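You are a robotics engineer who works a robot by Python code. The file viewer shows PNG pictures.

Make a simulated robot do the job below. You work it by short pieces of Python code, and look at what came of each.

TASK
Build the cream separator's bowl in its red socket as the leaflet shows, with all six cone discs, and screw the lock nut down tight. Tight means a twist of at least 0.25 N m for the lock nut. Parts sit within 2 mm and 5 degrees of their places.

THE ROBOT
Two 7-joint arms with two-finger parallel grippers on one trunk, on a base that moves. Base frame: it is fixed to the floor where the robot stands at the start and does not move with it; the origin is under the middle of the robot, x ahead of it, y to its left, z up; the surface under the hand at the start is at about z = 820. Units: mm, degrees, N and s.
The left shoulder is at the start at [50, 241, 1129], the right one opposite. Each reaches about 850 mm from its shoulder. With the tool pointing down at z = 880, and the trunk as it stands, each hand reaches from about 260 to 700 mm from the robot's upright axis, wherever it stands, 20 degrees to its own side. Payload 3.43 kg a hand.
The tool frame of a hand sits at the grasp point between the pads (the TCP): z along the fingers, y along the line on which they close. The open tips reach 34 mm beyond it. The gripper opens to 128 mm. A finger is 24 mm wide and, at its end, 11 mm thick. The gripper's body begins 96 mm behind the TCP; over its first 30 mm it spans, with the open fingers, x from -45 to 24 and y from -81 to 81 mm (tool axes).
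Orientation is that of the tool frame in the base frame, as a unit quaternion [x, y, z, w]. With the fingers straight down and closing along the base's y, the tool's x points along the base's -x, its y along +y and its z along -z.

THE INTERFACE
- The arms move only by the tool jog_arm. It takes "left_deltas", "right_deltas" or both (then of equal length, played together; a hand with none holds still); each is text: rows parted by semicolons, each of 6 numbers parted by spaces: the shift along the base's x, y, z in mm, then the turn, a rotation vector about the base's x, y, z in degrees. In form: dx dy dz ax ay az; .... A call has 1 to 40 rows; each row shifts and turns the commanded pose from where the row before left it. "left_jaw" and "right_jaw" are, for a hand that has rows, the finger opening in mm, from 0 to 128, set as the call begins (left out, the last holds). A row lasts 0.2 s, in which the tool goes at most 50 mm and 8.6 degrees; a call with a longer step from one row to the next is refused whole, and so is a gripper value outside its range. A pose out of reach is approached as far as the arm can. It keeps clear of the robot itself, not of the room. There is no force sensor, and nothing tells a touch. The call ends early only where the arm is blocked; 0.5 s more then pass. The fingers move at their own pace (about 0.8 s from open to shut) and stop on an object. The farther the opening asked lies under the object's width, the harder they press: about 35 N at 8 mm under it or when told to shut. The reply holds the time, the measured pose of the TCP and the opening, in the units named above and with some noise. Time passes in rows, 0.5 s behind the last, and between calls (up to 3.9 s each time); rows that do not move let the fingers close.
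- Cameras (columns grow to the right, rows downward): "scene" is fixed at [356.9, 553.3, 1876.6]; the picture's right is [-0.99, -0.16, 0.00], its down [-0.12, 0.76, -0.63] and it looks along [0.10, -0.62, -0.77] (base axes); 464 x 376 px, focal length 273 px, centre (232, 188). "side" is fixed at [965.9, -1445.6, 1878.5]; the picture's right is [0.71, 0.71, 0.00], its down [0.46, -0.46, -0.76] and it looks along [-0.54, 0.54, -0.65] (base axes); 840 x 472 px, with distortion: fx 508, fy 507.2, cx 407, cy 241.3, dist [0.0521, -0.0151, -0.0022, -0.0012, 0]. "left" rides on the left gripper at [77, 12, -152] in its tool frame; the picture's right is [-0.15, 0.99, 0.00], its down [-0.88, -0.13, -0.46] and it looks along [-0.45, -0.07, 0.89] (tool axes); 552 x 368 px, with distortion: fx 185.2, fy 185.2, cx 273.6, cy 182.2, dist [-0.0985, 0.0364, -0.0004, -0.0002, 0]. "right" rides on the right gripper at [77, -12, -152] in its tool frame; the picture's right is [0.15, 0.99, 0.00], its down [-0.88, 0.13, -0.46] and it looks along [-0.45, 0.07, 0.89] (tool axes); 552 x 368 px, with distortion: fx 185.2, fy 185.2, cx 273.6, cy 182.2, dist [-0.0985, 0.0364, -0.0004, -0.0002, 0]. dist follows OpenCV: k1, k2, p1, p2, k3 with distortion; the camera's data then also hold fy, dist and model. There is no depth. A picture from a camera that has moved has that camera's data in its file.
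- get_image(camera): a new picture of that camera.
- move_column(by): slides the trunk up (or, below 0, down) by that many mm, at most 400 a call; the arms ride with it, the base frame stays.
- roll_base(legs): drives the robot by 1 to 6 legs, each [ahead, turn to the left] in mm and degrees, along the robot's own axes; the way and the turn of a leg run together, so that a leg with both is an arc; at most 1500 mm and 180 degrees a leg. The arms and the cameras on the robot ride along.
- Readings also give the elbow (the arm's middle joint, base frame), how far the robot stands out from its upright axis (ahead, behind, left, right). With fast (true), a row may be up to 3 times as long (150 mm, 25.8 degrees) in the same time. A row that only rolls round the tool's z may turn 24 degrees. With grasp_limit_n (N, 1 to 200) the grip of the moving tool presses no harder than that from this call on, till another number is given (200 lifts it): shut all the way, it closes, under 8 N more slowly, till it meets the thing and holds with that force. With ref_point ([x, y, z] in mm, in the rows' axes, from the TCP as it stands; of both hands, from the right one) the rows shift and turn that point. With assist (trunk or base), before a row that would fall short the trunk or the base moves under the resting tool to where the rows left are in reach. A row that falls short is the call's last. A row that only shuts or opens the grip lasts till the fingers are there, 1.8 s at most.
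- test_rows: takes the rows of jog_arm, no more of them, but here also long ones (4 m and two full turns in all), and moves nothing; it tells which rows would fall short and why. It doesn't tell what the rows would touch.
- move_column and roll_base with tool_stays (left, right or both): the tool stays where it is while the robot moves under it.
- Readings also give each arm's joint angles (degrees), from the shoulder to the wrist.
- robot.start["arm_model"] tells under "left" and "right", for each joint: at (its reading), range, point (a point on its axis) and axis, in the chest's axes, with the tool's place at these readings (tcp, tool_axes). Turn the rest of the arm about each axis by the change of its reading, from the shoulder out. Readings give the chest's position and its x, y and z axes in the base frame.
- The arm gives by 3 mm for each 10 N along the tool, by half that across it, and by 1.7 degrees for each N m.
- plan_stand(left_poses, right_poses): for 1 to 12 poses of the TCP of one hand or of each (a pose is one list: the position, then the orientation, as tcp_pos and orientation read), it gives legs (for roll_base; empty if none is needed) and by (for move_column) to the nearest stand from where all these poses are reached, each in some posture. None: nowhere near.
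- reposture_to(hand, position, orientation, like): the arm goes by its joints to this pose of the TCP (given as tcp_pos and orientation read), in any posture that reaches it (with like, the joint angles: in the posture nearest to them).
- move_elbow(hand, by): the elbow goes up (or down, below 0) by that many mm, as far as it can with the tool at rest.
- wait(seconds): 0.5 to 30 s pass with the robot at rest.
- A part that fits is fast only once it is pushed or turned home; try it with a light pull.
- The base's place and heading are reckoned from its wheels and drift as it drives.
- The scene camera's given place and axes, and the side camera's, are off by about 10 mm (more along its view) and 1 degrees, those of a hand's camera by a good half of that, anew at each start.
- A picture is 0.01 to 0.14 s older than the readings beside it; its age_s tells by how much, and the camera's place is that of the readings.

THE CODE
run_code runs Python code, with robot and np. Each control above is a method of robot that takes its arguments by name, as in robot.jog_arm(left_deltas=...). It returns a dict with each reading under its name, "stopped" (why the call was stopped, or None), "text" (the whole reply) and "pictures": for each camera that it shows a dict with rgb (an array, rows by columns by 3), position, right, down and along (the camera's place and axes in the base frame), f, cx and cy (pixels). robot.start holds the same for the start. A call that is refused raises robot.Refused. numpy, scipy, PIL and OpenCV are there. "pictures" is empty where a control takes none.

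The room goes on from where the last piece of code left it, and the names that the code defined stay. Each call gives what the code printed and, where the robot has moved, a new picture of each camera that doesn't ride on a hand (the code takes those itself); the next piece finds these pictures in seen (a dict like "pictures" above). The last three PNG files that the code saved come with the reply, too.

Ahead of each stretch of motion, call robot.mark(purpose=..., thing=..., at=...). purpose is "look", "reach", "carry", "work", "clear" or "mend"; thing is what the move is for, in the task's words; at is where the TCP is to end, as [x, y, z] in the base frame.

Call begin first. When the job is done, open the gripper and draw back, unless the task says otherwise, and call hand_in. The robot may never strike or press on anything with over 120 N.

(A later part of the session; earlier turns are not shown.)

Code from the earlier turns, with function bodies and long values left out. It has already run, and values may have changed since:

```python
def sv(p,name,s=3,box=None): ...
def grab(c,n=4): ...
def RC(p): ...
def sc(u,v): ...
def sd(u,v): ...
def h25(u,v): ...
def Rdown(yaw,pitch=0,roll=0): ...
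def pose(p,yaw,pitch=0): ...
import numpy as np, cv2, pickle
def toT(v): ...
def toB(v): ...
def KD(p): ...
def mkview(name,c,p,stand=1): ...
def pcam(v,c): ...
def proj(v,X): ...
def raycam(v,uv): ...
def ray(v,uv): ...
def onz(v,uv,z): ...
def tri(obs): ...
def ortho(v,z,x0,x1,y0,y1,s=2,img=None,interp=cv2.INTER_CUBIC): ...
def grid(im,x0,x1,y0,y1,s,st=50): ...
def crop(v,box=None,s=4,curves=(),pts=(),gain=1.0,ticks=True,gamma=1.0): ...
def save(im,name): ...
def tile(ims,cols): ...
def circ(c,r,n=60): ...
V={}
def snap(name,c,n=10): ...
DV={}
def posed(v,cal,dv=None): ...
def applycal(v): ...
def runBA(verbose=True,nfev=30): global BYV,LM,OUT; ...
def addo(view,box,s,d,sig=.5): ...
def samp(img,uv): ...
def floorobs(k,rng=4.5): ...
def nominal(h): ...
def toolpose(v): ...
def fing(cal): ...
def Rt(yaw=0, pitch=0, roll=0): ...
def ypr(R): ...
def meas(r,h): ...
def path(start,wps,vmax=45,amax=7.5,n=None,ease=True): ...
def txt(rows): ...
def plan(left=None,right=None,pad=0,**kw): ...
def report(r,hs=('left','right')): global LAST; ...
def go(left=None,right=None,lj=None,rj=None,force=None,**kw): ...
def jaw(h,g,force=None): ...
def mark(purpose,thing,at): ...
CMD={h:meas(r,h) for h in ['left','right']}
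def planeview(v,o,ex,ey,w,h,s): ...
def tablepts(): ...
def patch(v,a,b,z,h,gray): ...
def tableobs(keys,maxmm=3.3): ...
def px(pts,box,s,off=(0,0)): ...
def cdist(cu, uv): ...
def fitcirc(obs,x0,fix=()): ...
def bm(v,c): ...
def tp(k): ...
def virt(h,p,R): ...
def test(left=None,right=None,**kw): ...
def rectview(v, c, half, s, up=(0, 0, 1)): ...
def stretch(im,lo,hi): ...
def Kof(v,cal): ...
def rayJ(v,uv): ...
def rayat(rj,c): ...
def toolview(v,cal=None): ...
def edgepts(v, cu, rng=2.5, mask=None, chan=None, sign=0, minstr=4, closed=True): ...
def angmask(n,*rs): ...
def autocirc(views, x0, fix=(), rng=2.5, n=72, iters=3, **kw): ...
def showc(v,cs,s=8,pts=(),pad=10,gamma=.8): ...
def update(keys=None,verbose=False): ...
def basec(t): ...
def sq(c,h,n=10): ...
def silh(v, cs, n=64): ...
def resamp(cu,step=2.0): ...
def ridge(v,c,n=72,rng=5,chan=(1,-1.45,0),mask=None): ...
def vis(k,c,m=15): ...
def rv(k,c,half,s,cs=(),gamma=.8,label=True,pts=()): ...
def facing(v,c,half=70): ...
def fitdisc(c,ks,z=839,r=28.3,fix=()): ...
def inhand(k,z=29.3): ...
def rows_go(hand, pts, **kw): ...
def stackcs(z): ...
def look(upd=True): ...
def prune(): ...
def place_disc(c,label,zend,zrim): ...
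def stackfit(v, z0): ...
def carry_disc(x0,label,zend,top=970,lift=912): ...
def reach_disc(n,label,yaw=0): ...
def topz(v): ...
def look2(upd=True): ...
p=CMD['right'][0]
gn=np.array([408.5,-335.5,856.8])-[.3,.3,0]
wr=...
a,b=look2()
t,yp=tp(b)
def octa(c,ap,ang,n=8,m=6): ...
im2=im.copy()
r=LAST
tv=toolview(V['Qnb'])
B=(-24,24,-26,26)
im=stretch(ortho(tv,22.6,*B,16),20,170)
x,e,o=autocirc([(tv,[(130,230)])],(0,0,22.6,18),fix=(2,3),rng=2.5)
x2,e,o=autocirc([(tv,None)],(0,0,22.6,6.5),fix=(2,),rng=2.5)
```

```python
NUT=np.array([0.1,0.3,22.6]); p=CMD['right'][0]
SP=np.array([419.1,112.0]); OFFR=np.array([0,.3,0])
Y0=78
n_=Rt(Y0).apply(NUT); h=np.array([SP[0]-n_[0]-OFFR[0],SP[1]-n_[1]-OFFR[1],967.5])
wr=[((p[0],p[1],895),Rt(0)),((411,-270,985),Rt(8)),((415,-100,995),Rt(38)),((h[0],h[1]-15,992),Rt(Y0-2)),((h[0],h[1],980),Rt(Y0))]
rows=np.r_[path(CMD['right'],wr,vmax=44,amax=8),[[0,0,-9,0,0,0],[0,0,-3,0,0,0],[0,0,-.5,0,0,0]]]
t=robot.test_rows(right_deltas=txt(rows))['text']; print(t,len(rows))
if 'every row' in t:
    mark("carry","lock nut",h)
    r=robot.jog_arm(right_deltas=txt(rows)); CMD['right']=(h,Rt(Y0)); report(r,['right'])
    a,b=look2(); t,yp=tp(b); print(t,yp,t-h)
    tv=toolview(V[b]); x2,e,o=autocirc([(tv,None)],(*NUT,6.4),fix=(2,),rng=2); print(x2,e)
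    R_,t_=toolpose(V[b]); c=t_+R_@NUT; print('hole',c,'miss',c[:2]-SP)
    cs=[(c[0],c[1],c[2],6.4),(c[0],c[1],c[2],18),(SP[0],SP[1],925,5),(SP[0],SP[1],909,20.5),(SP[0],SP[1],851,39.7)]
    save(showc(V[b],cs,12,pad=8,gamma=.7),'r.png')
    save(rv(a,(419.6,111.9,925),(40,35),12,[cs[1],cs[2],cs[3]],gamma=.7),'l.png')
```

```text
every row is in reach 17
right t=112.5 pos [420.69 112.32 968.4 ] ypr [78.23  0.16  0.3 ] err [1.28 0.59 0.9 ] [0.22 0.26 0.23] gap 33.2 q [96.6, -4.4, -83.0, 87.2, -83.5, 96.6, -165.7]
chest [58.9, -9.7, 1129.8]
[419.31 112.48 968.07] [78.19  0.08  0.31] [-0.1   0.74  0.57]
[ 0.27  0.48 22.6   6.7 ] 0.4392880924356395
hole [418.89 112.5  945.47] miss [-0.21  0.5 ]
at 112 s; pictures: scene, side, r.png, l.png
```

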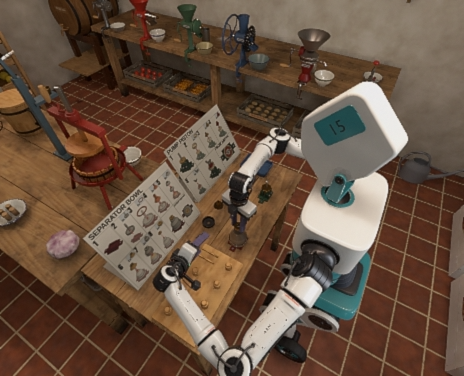

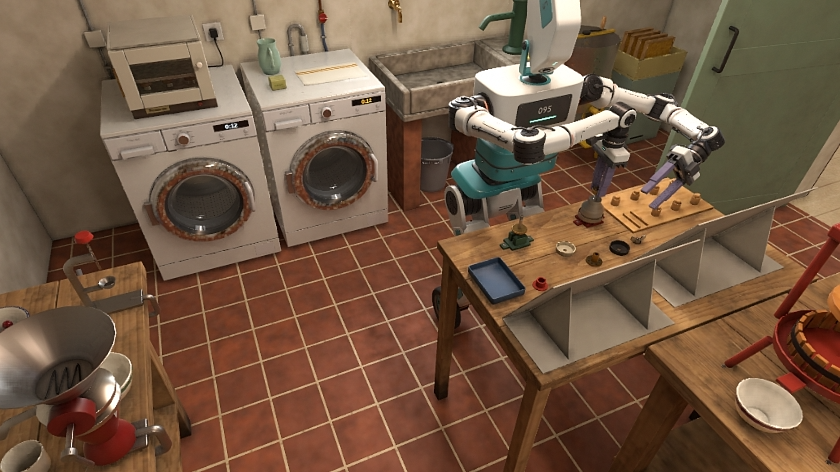

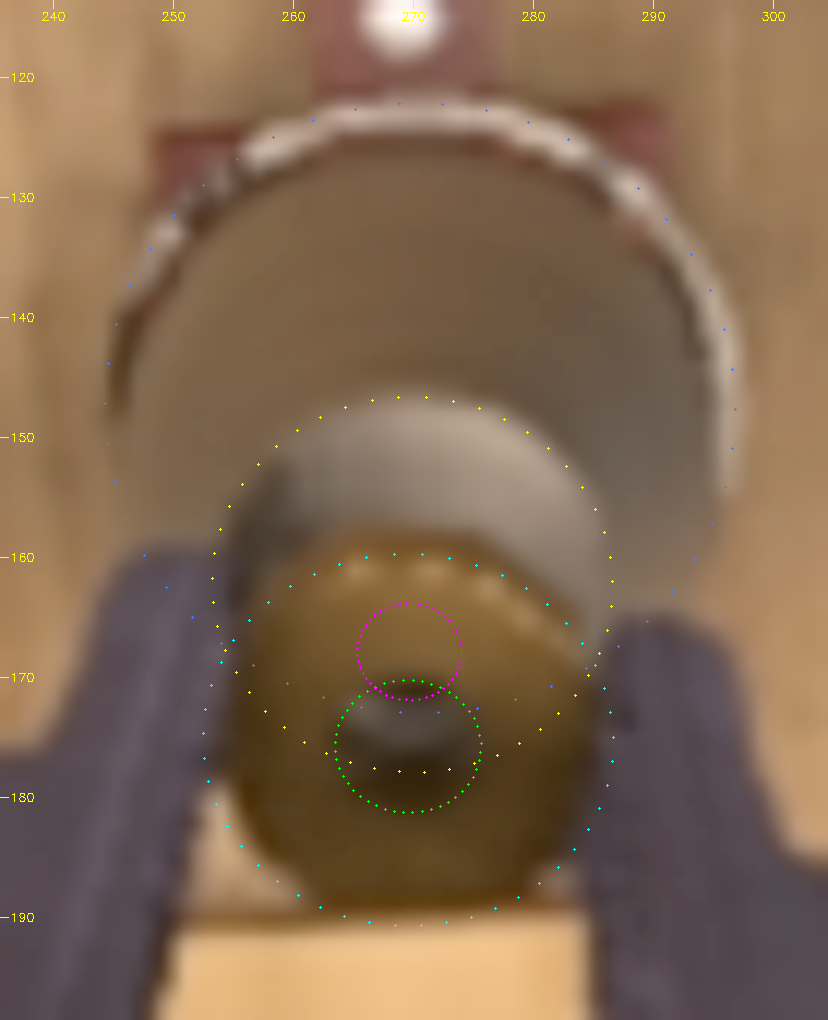

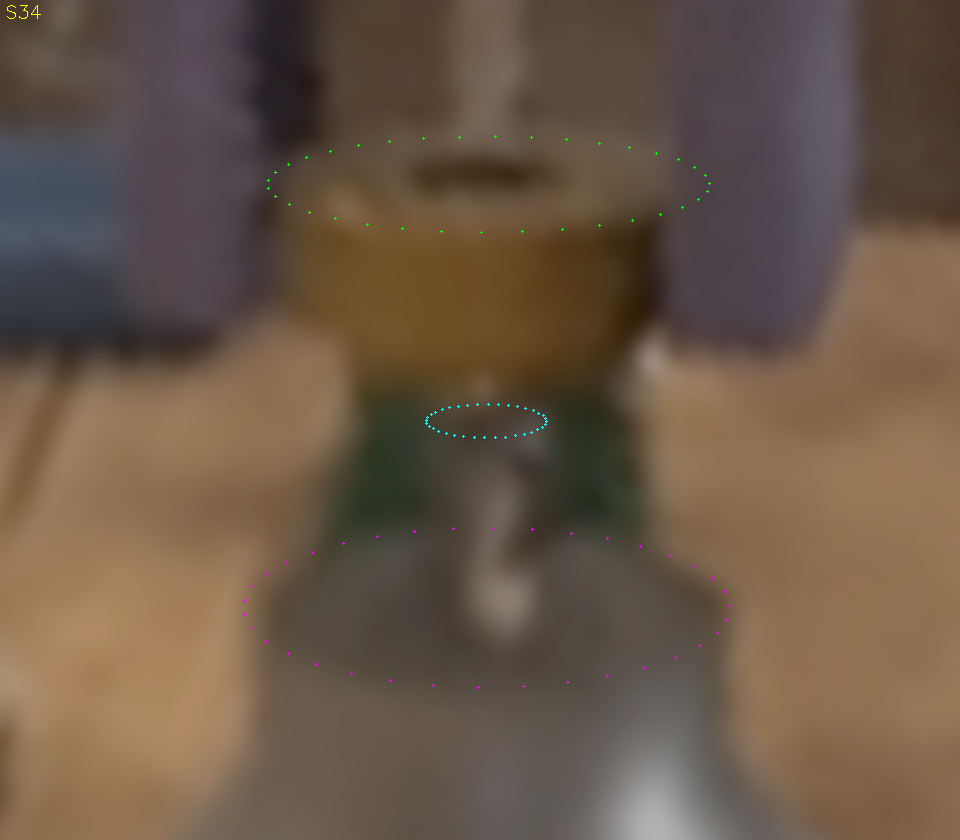

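```python
h2=h+[.1,-.3,0]
mark("work","lock nut",(h2[0],h2[1],947))
rows_go('right',[(h2[0],h2[1],z) for z in (965,961.5,958)])
def nutlook(show=True):
    a,b=look2(); t,yp=tp(b); print('tool',t,yp,'vs cmd',t-CMD['right'][0])
    tv=toolview(V[b]); x2,e,o=autocirc([(tv,None)],(*NUT,6.4),fix=(2,),rng=2); print('hole in tool',x2,e)
    R_,t_=toolpose(V[b]); c=t_+R_@NUT; print('hole',c,'miss',c[:2]-SP)
    cs=[(c[0],c[1],c[2],6.4),(c[0],c[1],c[2],18),(SP[0],SP[1],925,5),(SP[0],SP[1],909,20.5),(SP[0],SP[1],851,39.7)]
    save(tile([showc(V[b],cs,11,pad=6,gamma=.7),rv(a,(419.6,111.9,920),(36,33),11,[cs[1],cs[3]],gamma=.7)],2),'l.png')
    return a,b
a,b=nutlook()
```

```text
right t=113.3 pos [420.2  111.92 957.4 ] ypr [78.23  0.01  0.26] err [ 0.69  0.48 -0.6 ] [0.06 0.25 0.23] gap 33.2 q [95.7, -4.2, -84.0, 87.7, -84.4, 95.7, -165.6]
chest [59.0, -9.7, 1129.8]
tool [419.69 111.51 958.02] [78.13  0.05  0.2 ] vs cmd [0.18 0.07 0.02]
hole in tool [ 0.11  0.66 22.6   6.36] 0.19086266811989938
hole [419.3  111.51 935.42] miss [ 0.2  -0.49]
at 113 s; pictures: scene, side, l.png
```

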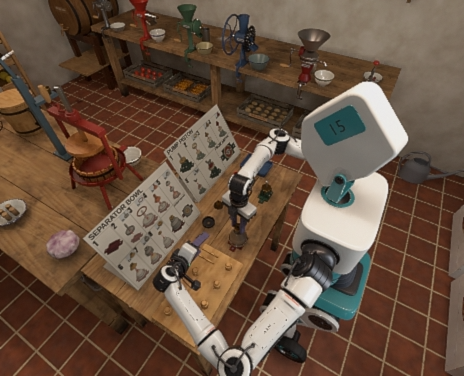

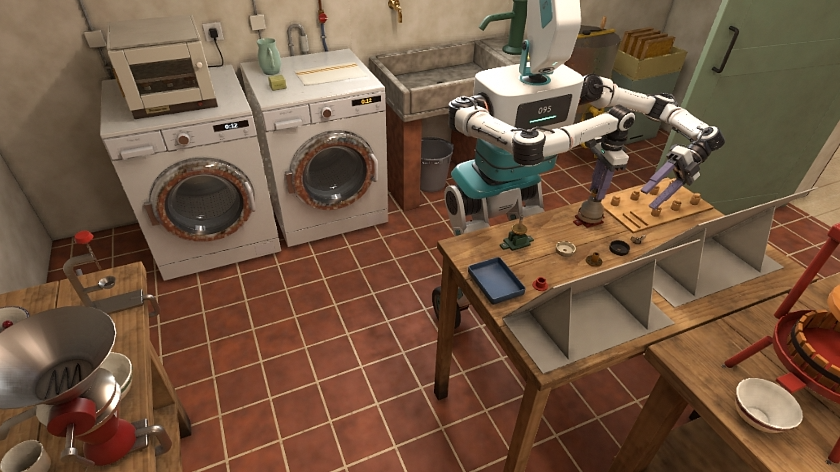

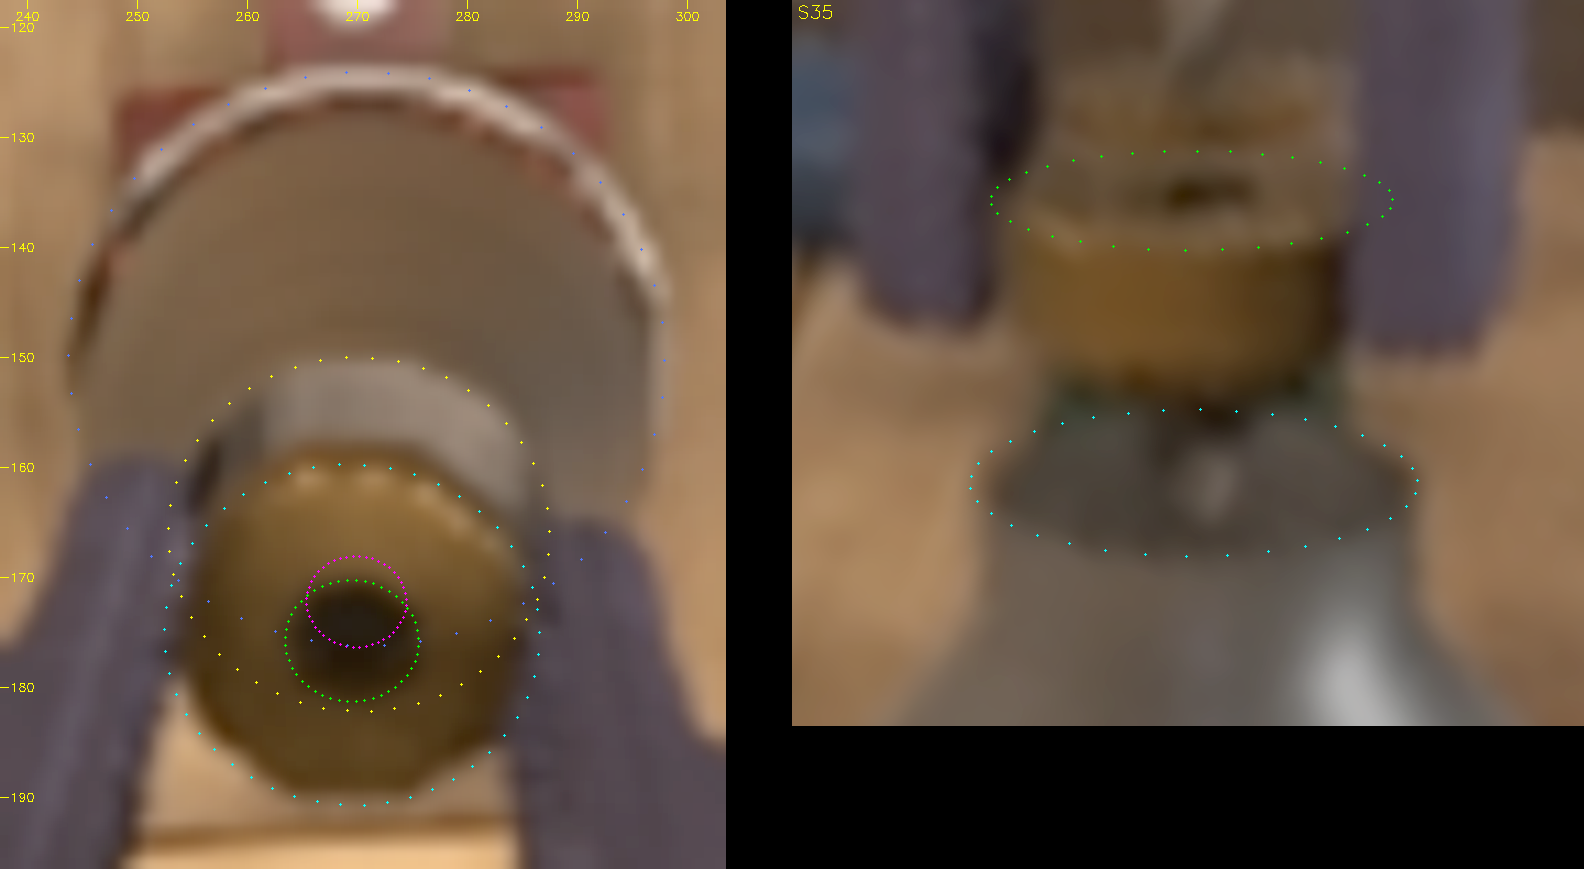

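```python
h2=h2+[0,.2,0]
rows_go('right',[(h2[0],h2[1],z) for z in (956,953.5)])
a,b=nutlook()
```

```text
right t=114.0 pos [420.58 112.6  954.3 ] ypr [78.07  0.06  0.36] err [1.07 0.97 0.8 ] [0.14 0.34 0.07] gap 33.2 q [95.2, -4.1, -84.2, 87.8, -84.6, 95.4, -165.6]
chest [58.9, -9.7, 1129.8]
tool [419.65 111.28 954.03] [78.16  0.12  0.41] vs cmd [ 0.13 -0.36  0.53]
hole in tool [ 0.04  0.36 22.6   6.14] 0.24455567686583427
hole [419.18 111.32 931.43] miss [ 0.08 -0.68]
at 114 s; pictures: scene, side, l.png
```

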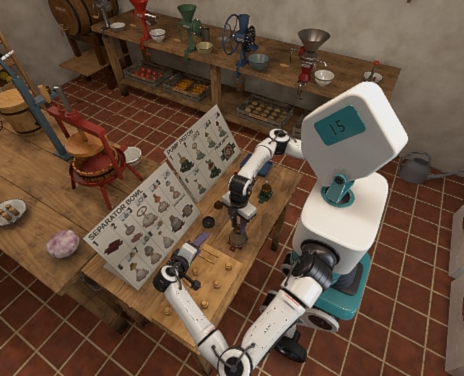

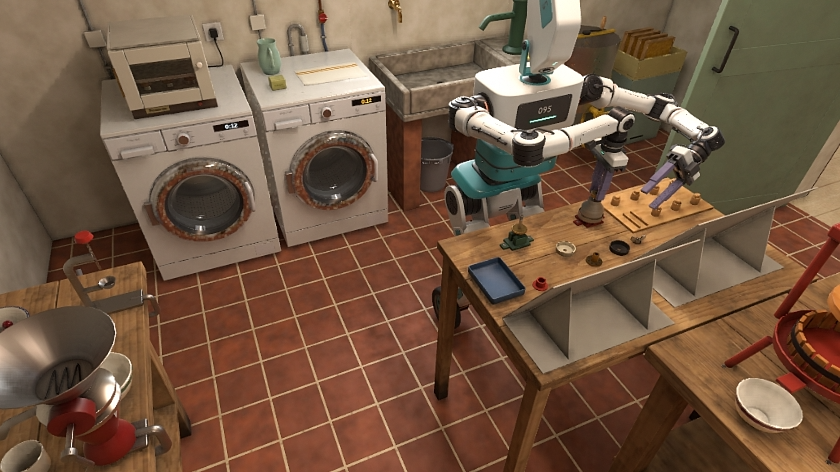

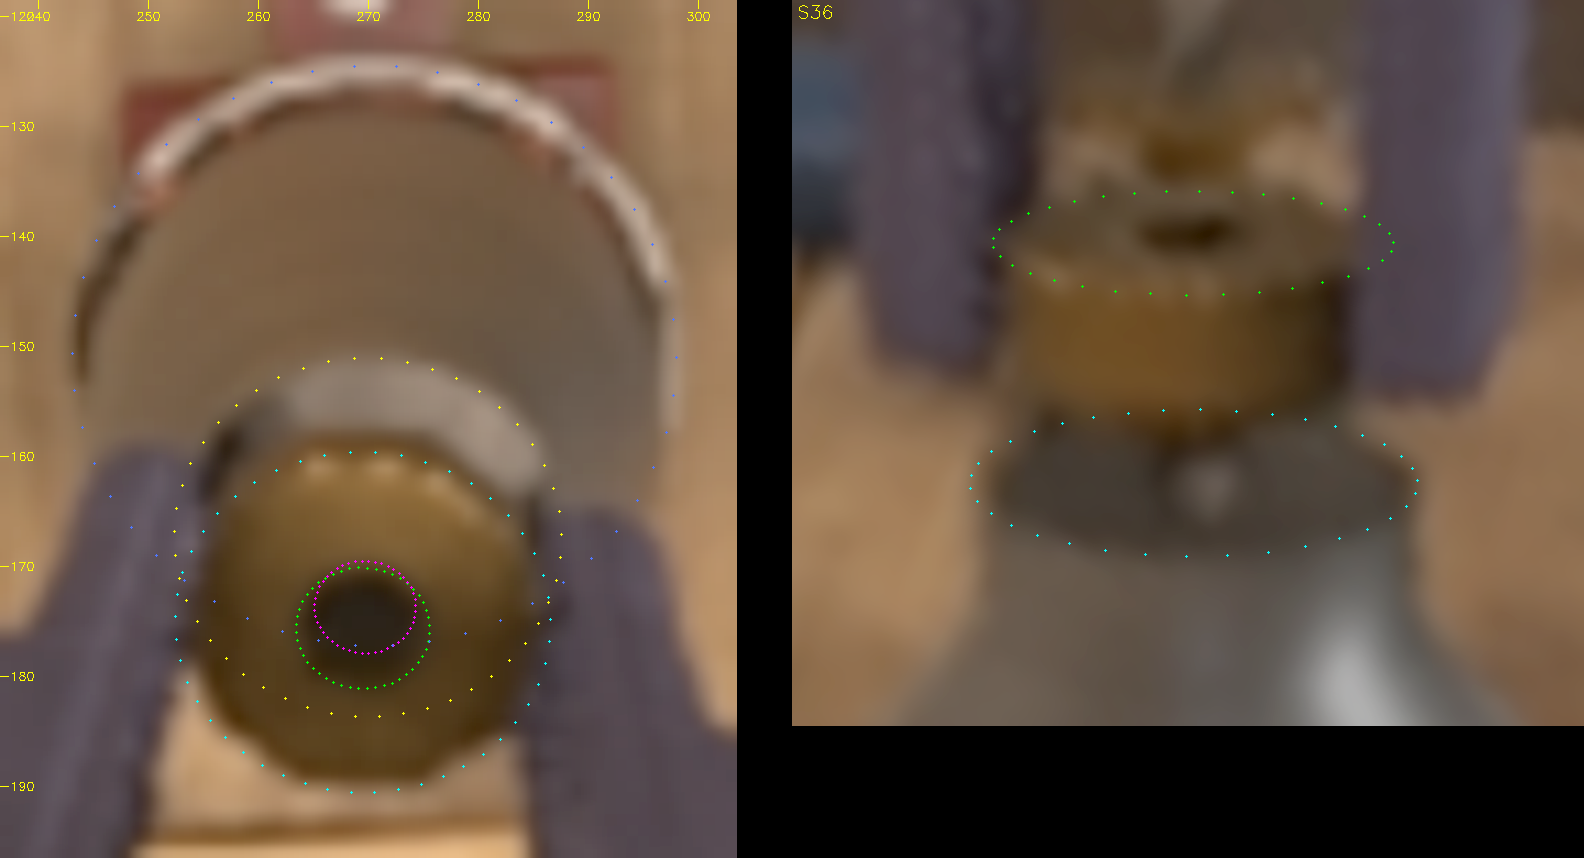

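```python
YAW=[Y0]
def turn(dy,dz=0,step=20,**kw):
    n=int(np.ceil(abs(dy)/step)); rows=np.tile([0,0,dz/n,0,0,dy/n],(n,1))
    r=robot.jog_arm(right_deltas=txt(rows),**kw); YAW[0]+=dy
    CMD['right']=(CMD['right'][0]+[0,0,dz],Rt(YAW[0])); report(r,['right']); return r
try:
    turn(-120,-2.5)
except robot.Refused as e:
    print('refused',e); turn(-120,-2.5,step=8.5)
a,b=nutlook()
```

```text
right t=115.6 pos [421.57 113.09 952.3 ] ypr [-42.34   0.14  -0.45] err [2.06 1.45 1.3 ] [-0.43  0.2  -0.34] gap 33.2 q [99.2, -4.4, -88.6, 87.4, -80.7, 91.5, -45.7]
chest [58.3, -11.3, 1129.7]
tool [419.26 112.7  952.09] [-42.22   0.14  -0.41] vs cmd [-0.26  1.06  1.09]
hole in tool [-0.31  0.73 22.6   6.13] 0.3435301806493791
hole [419.32 112.83 929.49] miss [0.22 0.83]
at 116 s; pictures: scene, side, l.png
```

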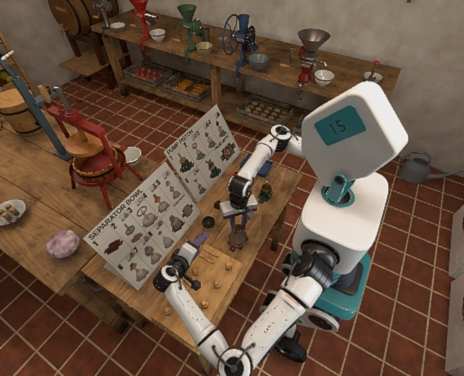

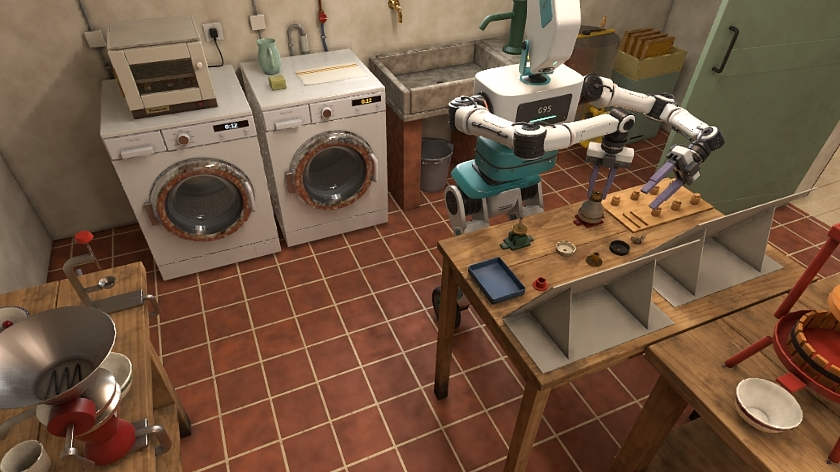

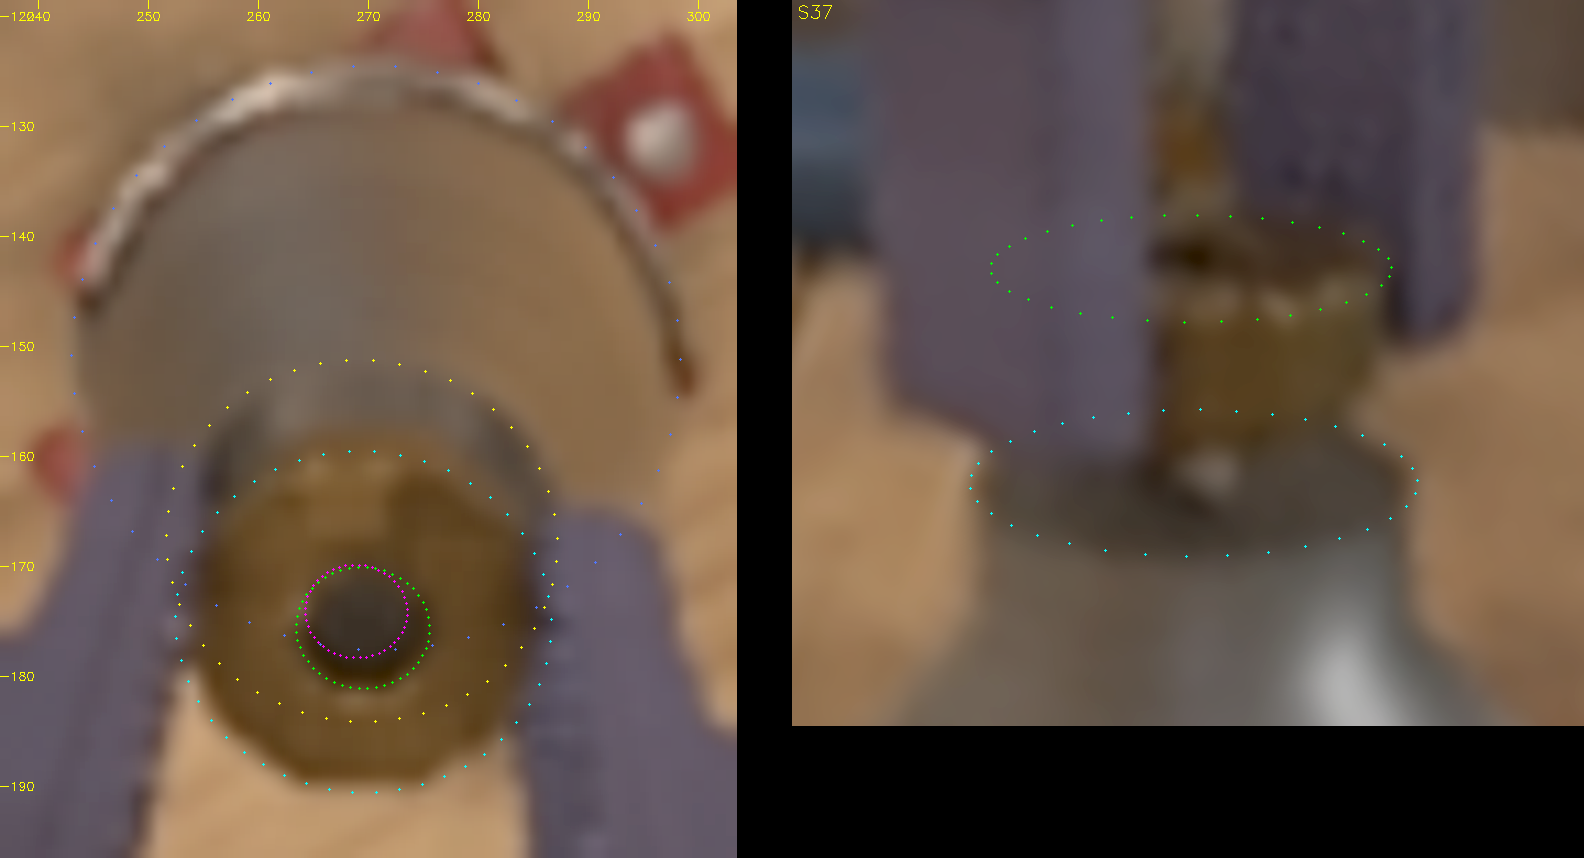

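```python
LOG=[]
def lg(b):
    t,yp=tp(b); e=(yp[0]-YAW[0]+180)%360-180; LOG.append((YAW[0],t[2],CMD['right'][0][2],e)); print('yaw',YAW[0],'z',round(t[2],2),'cmd',CMD['right'][0][2],'lag',round(e,2))
lg(b)
turn(-100,-1.5)
a,b=nutlook(); lg(b)
```

```text
yaw -42 z 952.09 cmd 951.0 lag -0.22
right t=116.9 pos [421.27 112.76 951.8 ] ypr [-141.86    0.34   -0.05] err [1.76 1.12 2.3 ] [-0.17  0.3   0.14] gap 33.2 q [104.7, -4.3, -94.1, 87.6, -74.8, 85.8, 52.7]
chest [58.6, -9.3, 1130.3]
tool [419.81 112.21 951.1 ] [-141.8     0.33   -0.08] vs cmd [0.3  0.58 1.6 ]
hole in tool [ 1.05 -0.   22.6   4.93] 0.1496369384008188
hole [419.95 111.98 928.5 ] miss [ 0.85 -0.02]
yaw -142 z 951.1 cmd 949.5 lag 0.2
at 117 s; pictures: scene, side, l.png
```

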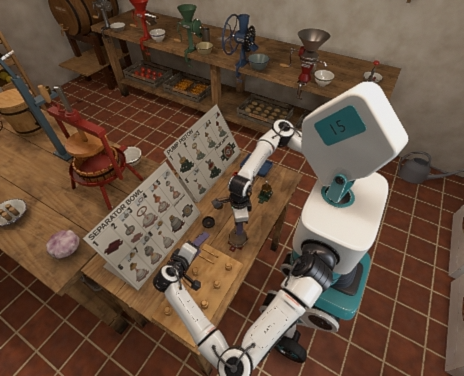

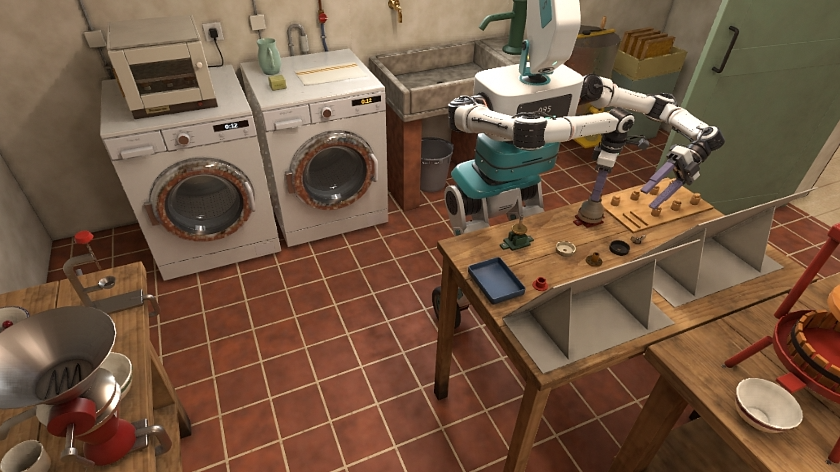

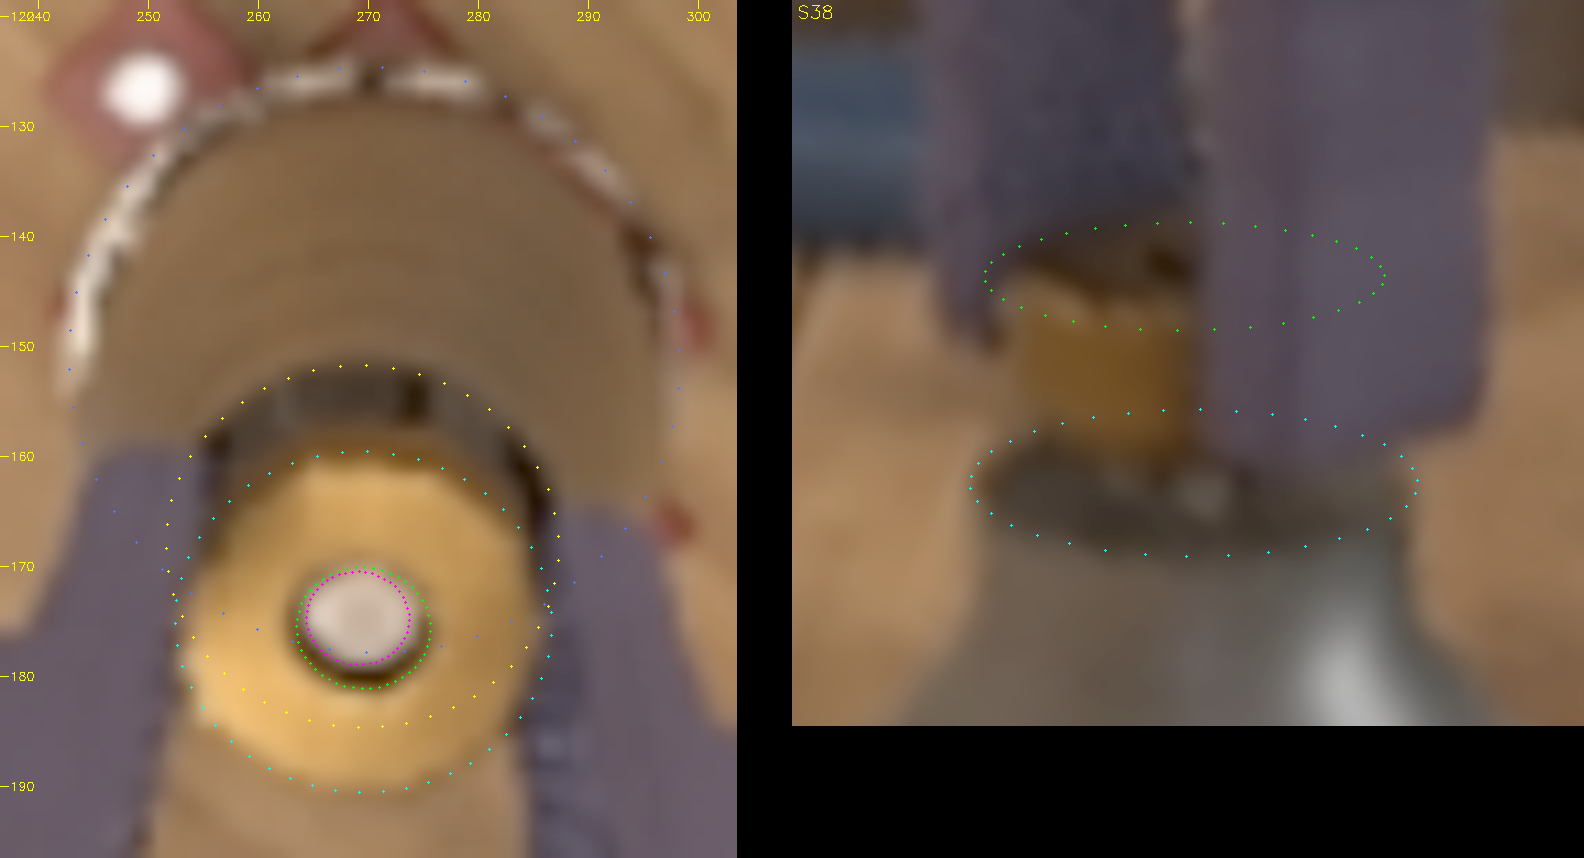

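```python
turn(-110,-0.6)
a,b=nutlook(); lg(b)
```

```text
right t=118.4 pos [420.53 111.62 951.6 ] ypr [108.08   0.07   0.25] err [ 1.02 -0.02  2.7 ] [-0.    0.26  0.08] gap 33.2 q [113.9, -5.7, -103.4, 87.7, -64.6, 76.5, 159.4]
chest [58.5, -9.3, 1130.6]
tool [420.2  111.75 950.5 ] [108.09   0.04   0.23] vs cmd [0.68 0.12 1.6 ]
hole in tool [-0.18  0.51 22.6   6.08] 0.433617696626063
hole [419.85 111.55 927.9 ] miss [ 0.75 -0.45]
yaw -252 z 950.5 cmd 948.9 lag 0.09
at 118 s; pictures: scene, side, l.png
```

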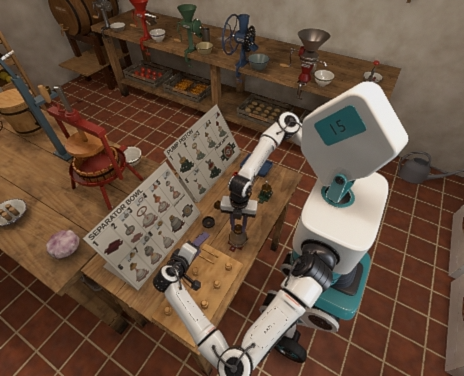

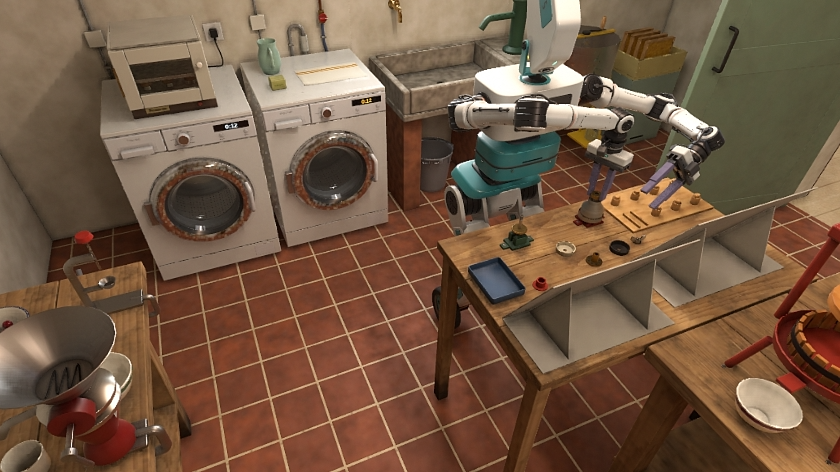

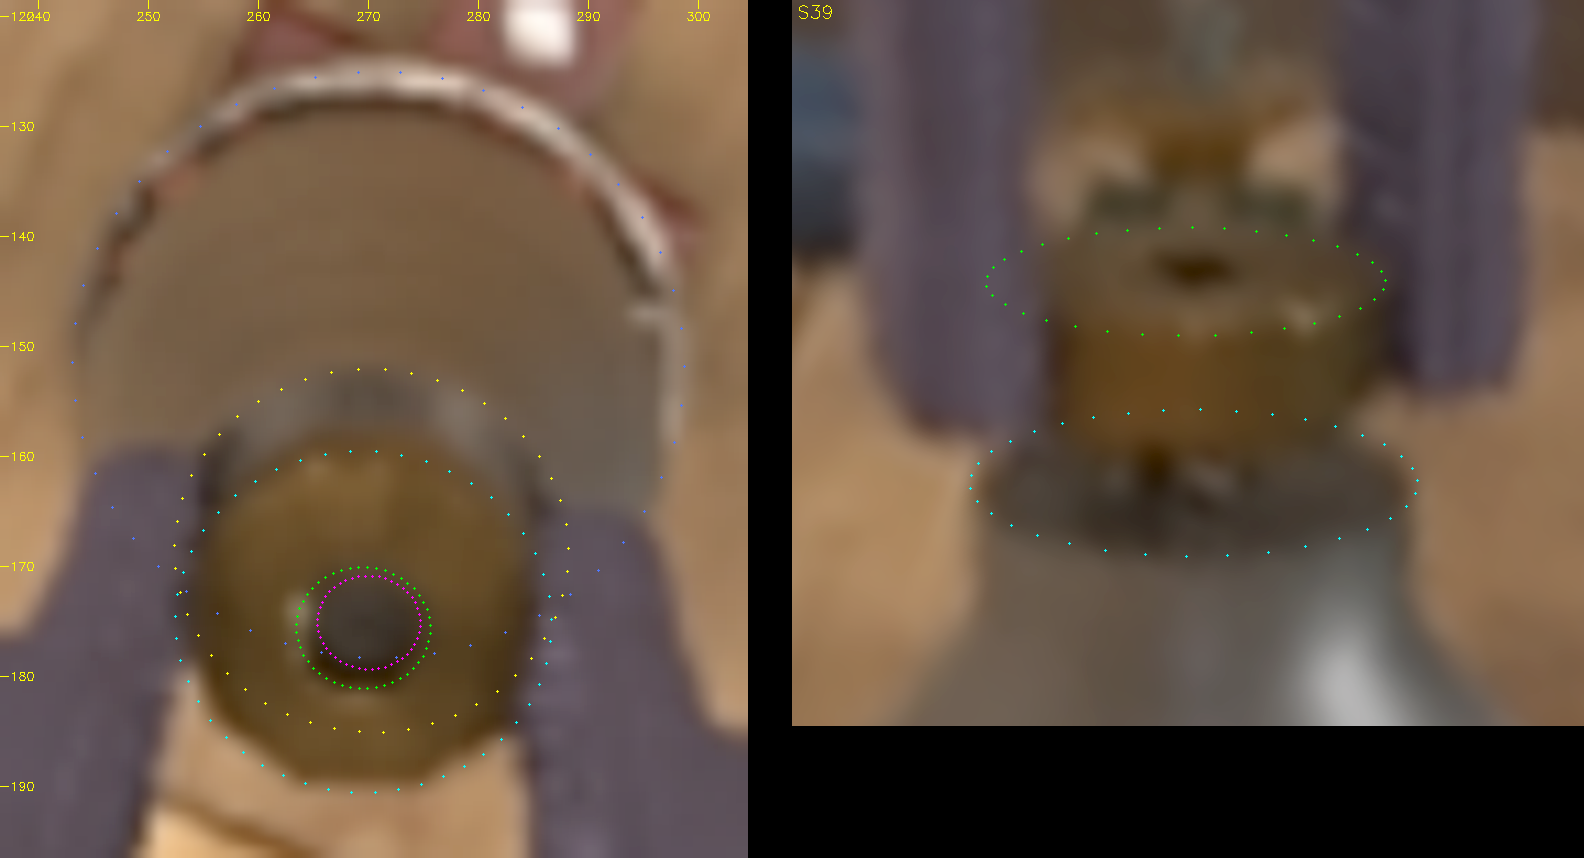

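```python
def rewind(dy,dz):
    jaw('right',47)
    turn(dy,dz,step=23.5)
    jaw('right',0,force=20)
rewind(324,953-CMD['right'][0][2])
a,b=nutlook(); lg(b)
```

```text
right t=119.3 pos [420.67 110.71 949.3 ] ypr [107.92   0.07   0.25] err [ 1.15 -0.93  0.4 ] [-0.    0.26 -0.08] gap 47.0 q [113.8, -5.7, -103.6, 87.8, -64.8, 76.3, 159.7]
chest [58.9, -9.2, 1130.6]
right t=122.6 pos [421.23 112.31 953.1 ] ypr [72.34  0.1  -0.05] err [1.71 0.68 0.1 ] [ 0.08 -0.08  0.34] gap 47.0 q [95.6, -4.2, -84.7, 87.9, -84.6, 95.0, -159.6]
chest [59.0, -9.2, 1130.6]
right t=124.0 pos [420.78 112.36 953.1 ] ypr [71.82  0.1  -0.05] err [1.27 0.72 0.1 ] [ 0.08 -0.08 -0.18] gap 34.2 q [95.6, -4.1, -84.7, 88.2, -84.7, 94.8, -159.1]
chest [58.9, -9.1, 1130.6]
tool [419.67 111.87 953.13] [71.9   0.2  -0.08] vs cmd [0.15 0.23 0.13]
hole in tool [ 2.13  0.85 22.6   6.59] 0.5550154863155277
hole [419.41 111.93 930.53] miss [ 0.31 -0.07]
yaw 72 z 953.13 cmd 953.0 lag -0.1
at 124 s; pictures: scene, side, l.png
```

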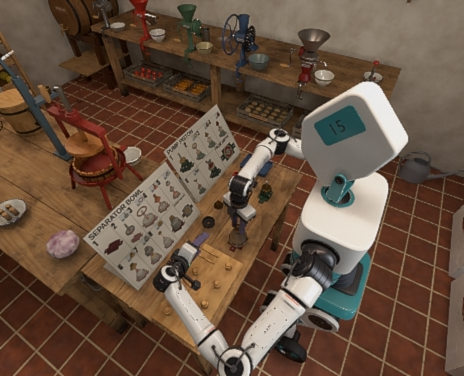

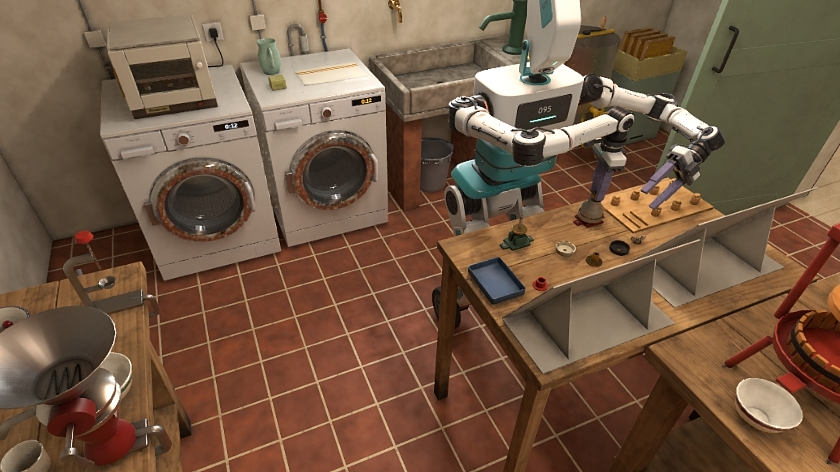

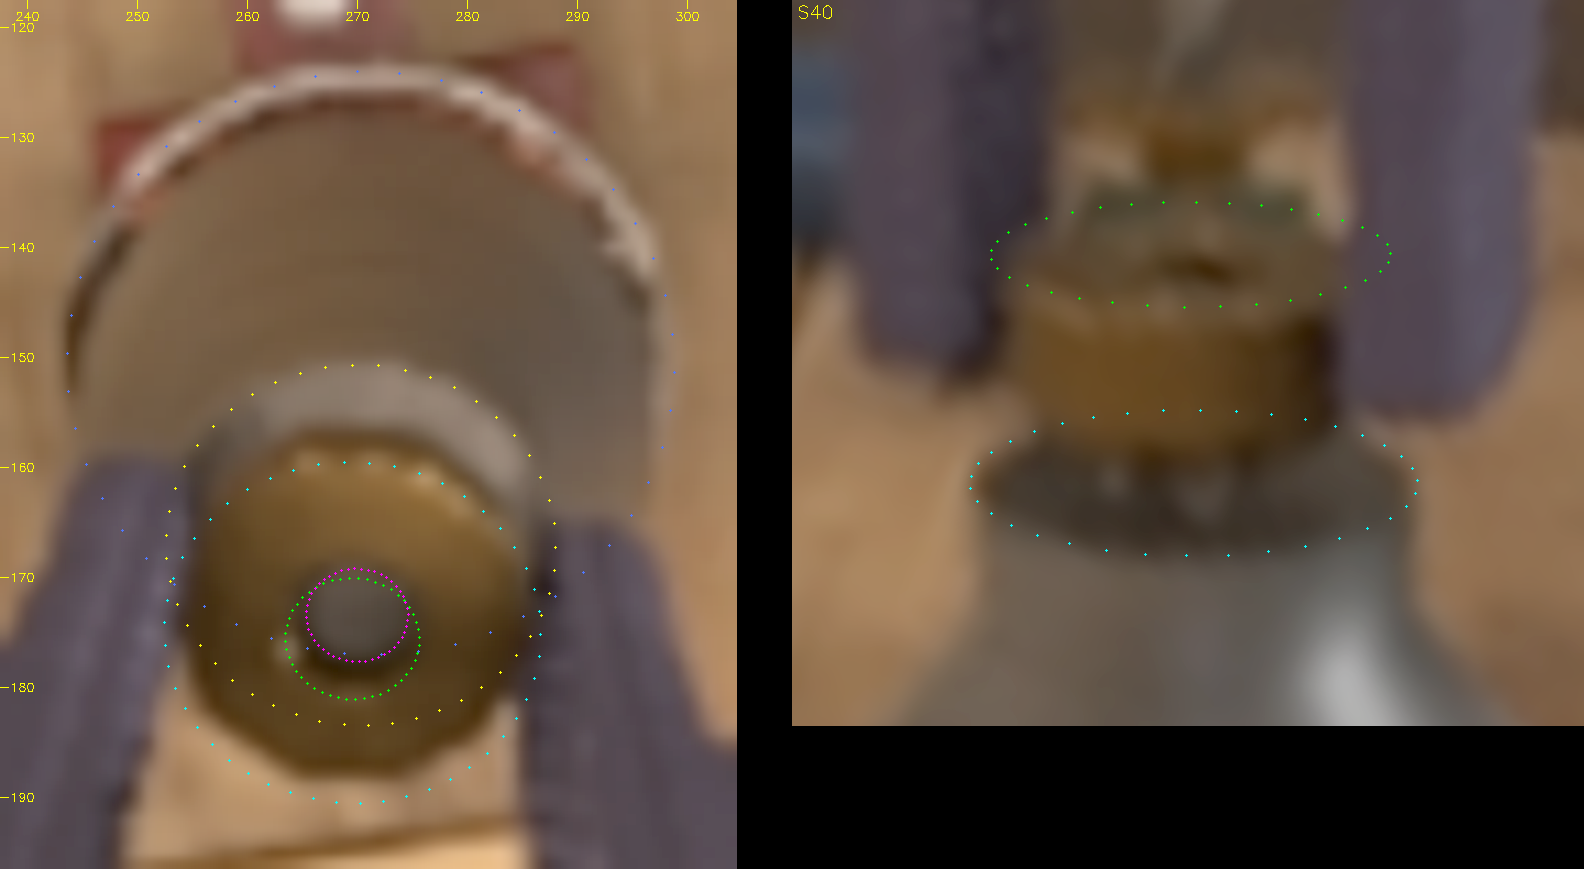

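```python
NUT=np.array([0.1,0.4,24.8])
def lagof(r):
    p,R=meas(r,'right'); return (ypr(R)[0]-YAW[0]+180)%360-180
for dy,dz in [(-130,-1.5),(-100,-.8),(-95,-.8)]:
    r=turn(dy,dz); a,b=nutlook(); lg(b)
    if lagof(r)>.45 or r['stopped']: break
```

```text
right t=125.9 pos [419.84 111.46 953.6 ] ypr [-58.13  -0.02  -0.16] err [ 0.33 -0.17  2.1 ] [-0.07  0.15 -0.13] gap 32.9 q [100.2, -3.9, -89.6, 88.1, -79.8, 90.1, -29.9]
chest [57.5, -9.9, 1129.7]
tool [419.19 111.58 952.13] [-58.07   0.06  -0.02] vs cmd [-0.32 -0.06  0.63]
hole in tool [-0.11  0.1  24.8   5.85] 0.49744069382095224
hole [419.49 111.84 927.33] miss [ 0.39 -0.16]
yaw -58 z 952.13 cmd 951.5 lag -0.07
right t=127.2 pos [419.6 111.8 953.1] ypr [-158.08    0.23   -0.12] err [0.09 0.16 2.4 ] [ 0.02  0.26 -0.08] gap 32.9 q [105.0, -4.2, -94.5, 87.8, -74.5, 85.2, 68.8]
chest [57.5, -9.9, 1129.7]
tool [419.69 111.94 951.9 ] [-157.99    0.29   -0.05] vs cmd [0.18 0.31 1.2 ]
hole in tool [ 0.47  0.09 24.8   4.84] 0.11163224663078296
hole [419.81 111.58 927.1 ] miss [ 0.71 -0.42]
yaw -158 z 951.9 cmd 950.7 lag 0.01
right t=128.6 pos [421.38 111.09 951.4 ] ypr [106.87   0.15   0.33] err [ 1.86 -0.55  1.5 ] [ 0.05  0.36 -0.13] gap 32.9 q [114.2, -5.5, -103.2, 87.5, -64.2, 76.7, 160.4]
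chest [57.9, -10.7, 1125.9]
tool [420.39 111.6  951.63] [106.79   0.21   0.35] vs cmd [ 0.87 -0.03  1.73]
hole in tool [-0.5   1.   24.8   6.18] 0.46681021934049416
hole [419.86 111.44 926.84] miss [ 0.76 -0.56]
yaw -253 z 951.63 cmd 949.9000000000001 lag -0.21
at 129 s; pictures: scene, side, l.png
```

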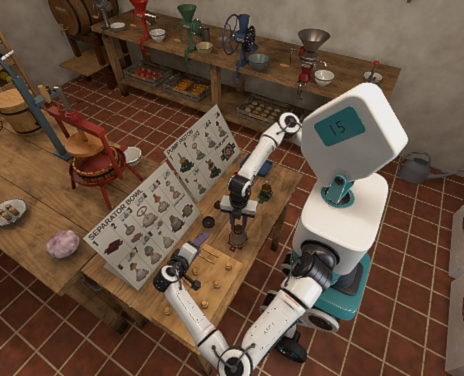

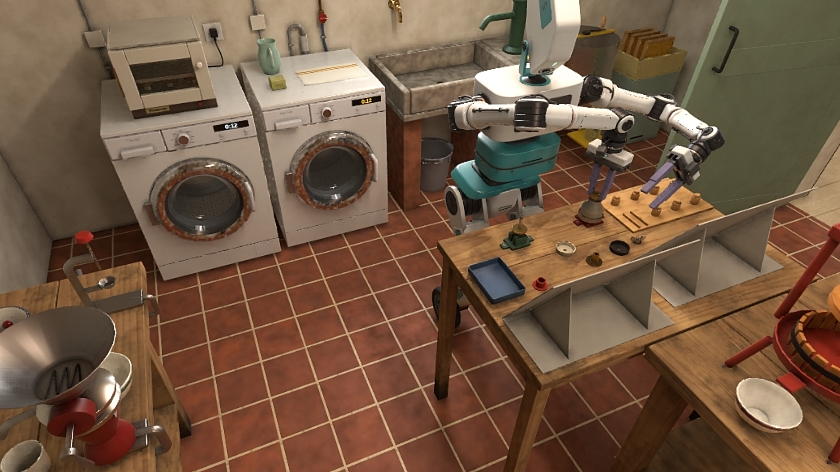

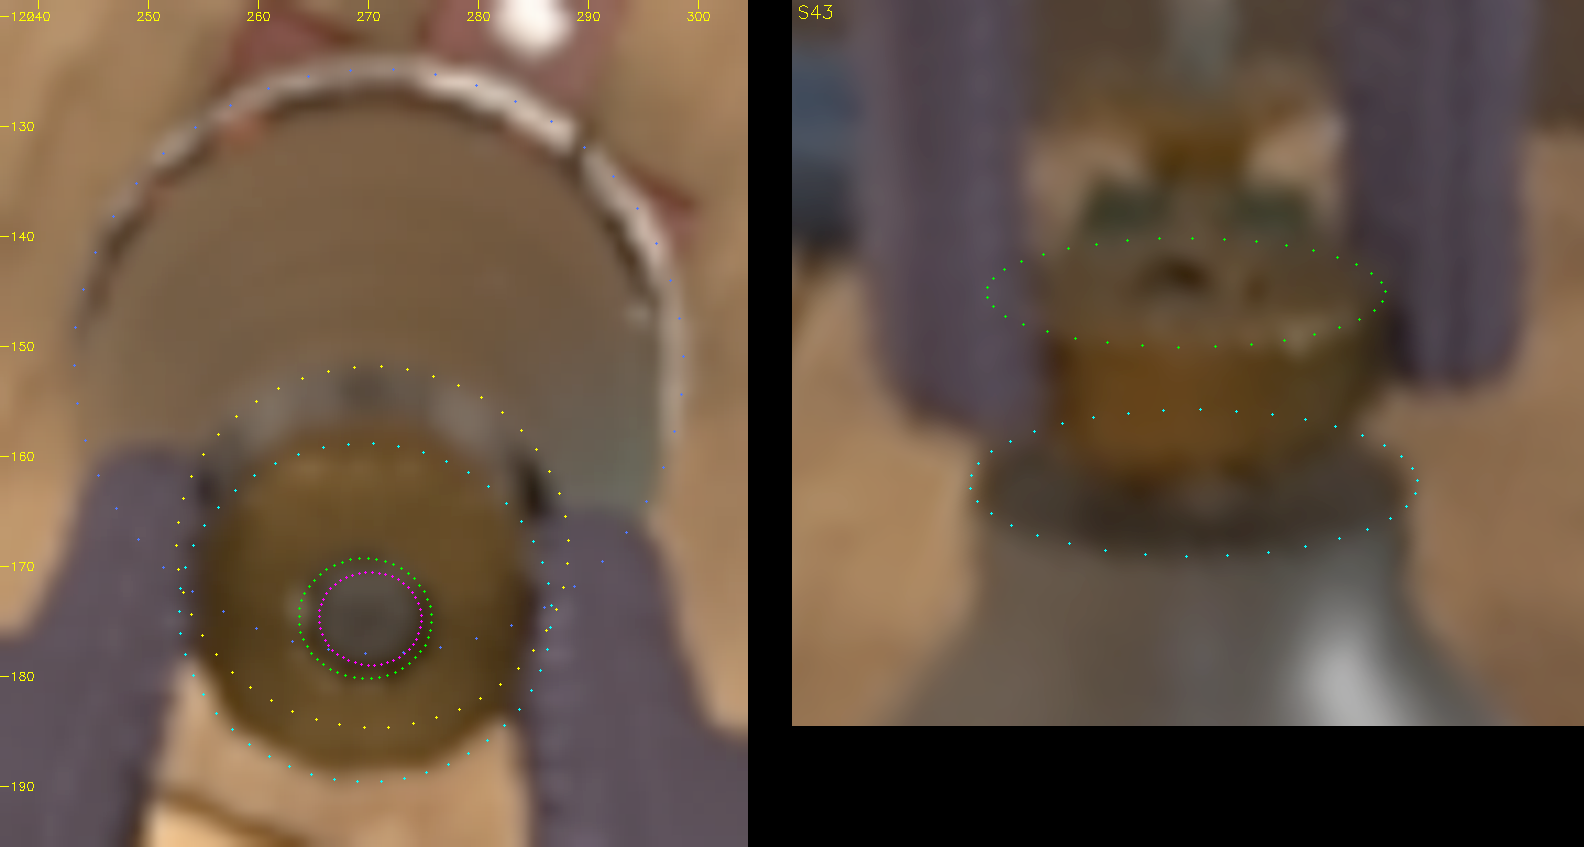

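```python
rewind(330,951.3-CMD['right'][0][2])
r=turn(-330,-1.9,step=22)
a,b=nutlook(); lg(b)
```

```text
right t=129.5 pos [421.3  112.13 950.  ] ypr [107.03   0.07   0.25] err [1.79 0.49 0.1 ] [-0.    0.26  0.03] gap 46.9 q [114.1, -5.6, -103.4, 87.7, -64.5, 76.4, 160.4]
chest [58.3, -10.7, 1125.8]
right t=132.9 pos [422.4  112.34 951.7 ] ypr [77.36  0.11  0.2 ] err [2.88 0.7  0.4 ] [0.15 0.17 0.36] gap 46.9 q [95.3, -4.3, -84.3, 87.7, -84.7, 95.3, -164.8]
chest [58.4, -10.7, 1125.9]
right t=134.2 pos [421.92 112.47 951.7 ] ypr [77.21  0.11  0.2 ] err [2.4  0.84 0.4 ] [0.15 0.17 0.21] gap 35.4 q [95.4, -4.3, -84.4, 87.8, -84.7, 95.3, -164.5]
chest [58.3, -10.6, 1125.9]
right t=137.7 pos [421.29 112.98 950.3 ] ypr [106.86   0.31   0.34] err [1.78 1.35 0.9 ] [ 0.2   0.41 -0.13] gap 35.0 q [113.1, -5.3, -102.7, 87.9, -65.5, 76.9, 160.9]
chest [58.5, -10.3, 1129.9]
tool [420.23 112.04 949.63] [106.84   0.33   0.27] vs cmd [0.71 0.4  0.23]
hole in tool [-0.18 -0.25 24.8   5.48] 0.6322820238214781
hole [419.72 111.93 924.83] miss [ 0.62 -0.07]
yaw -253 z 949.63 cmd 949.4 lag -0.16
at 138 s; pictures: scene, side, l.png
```

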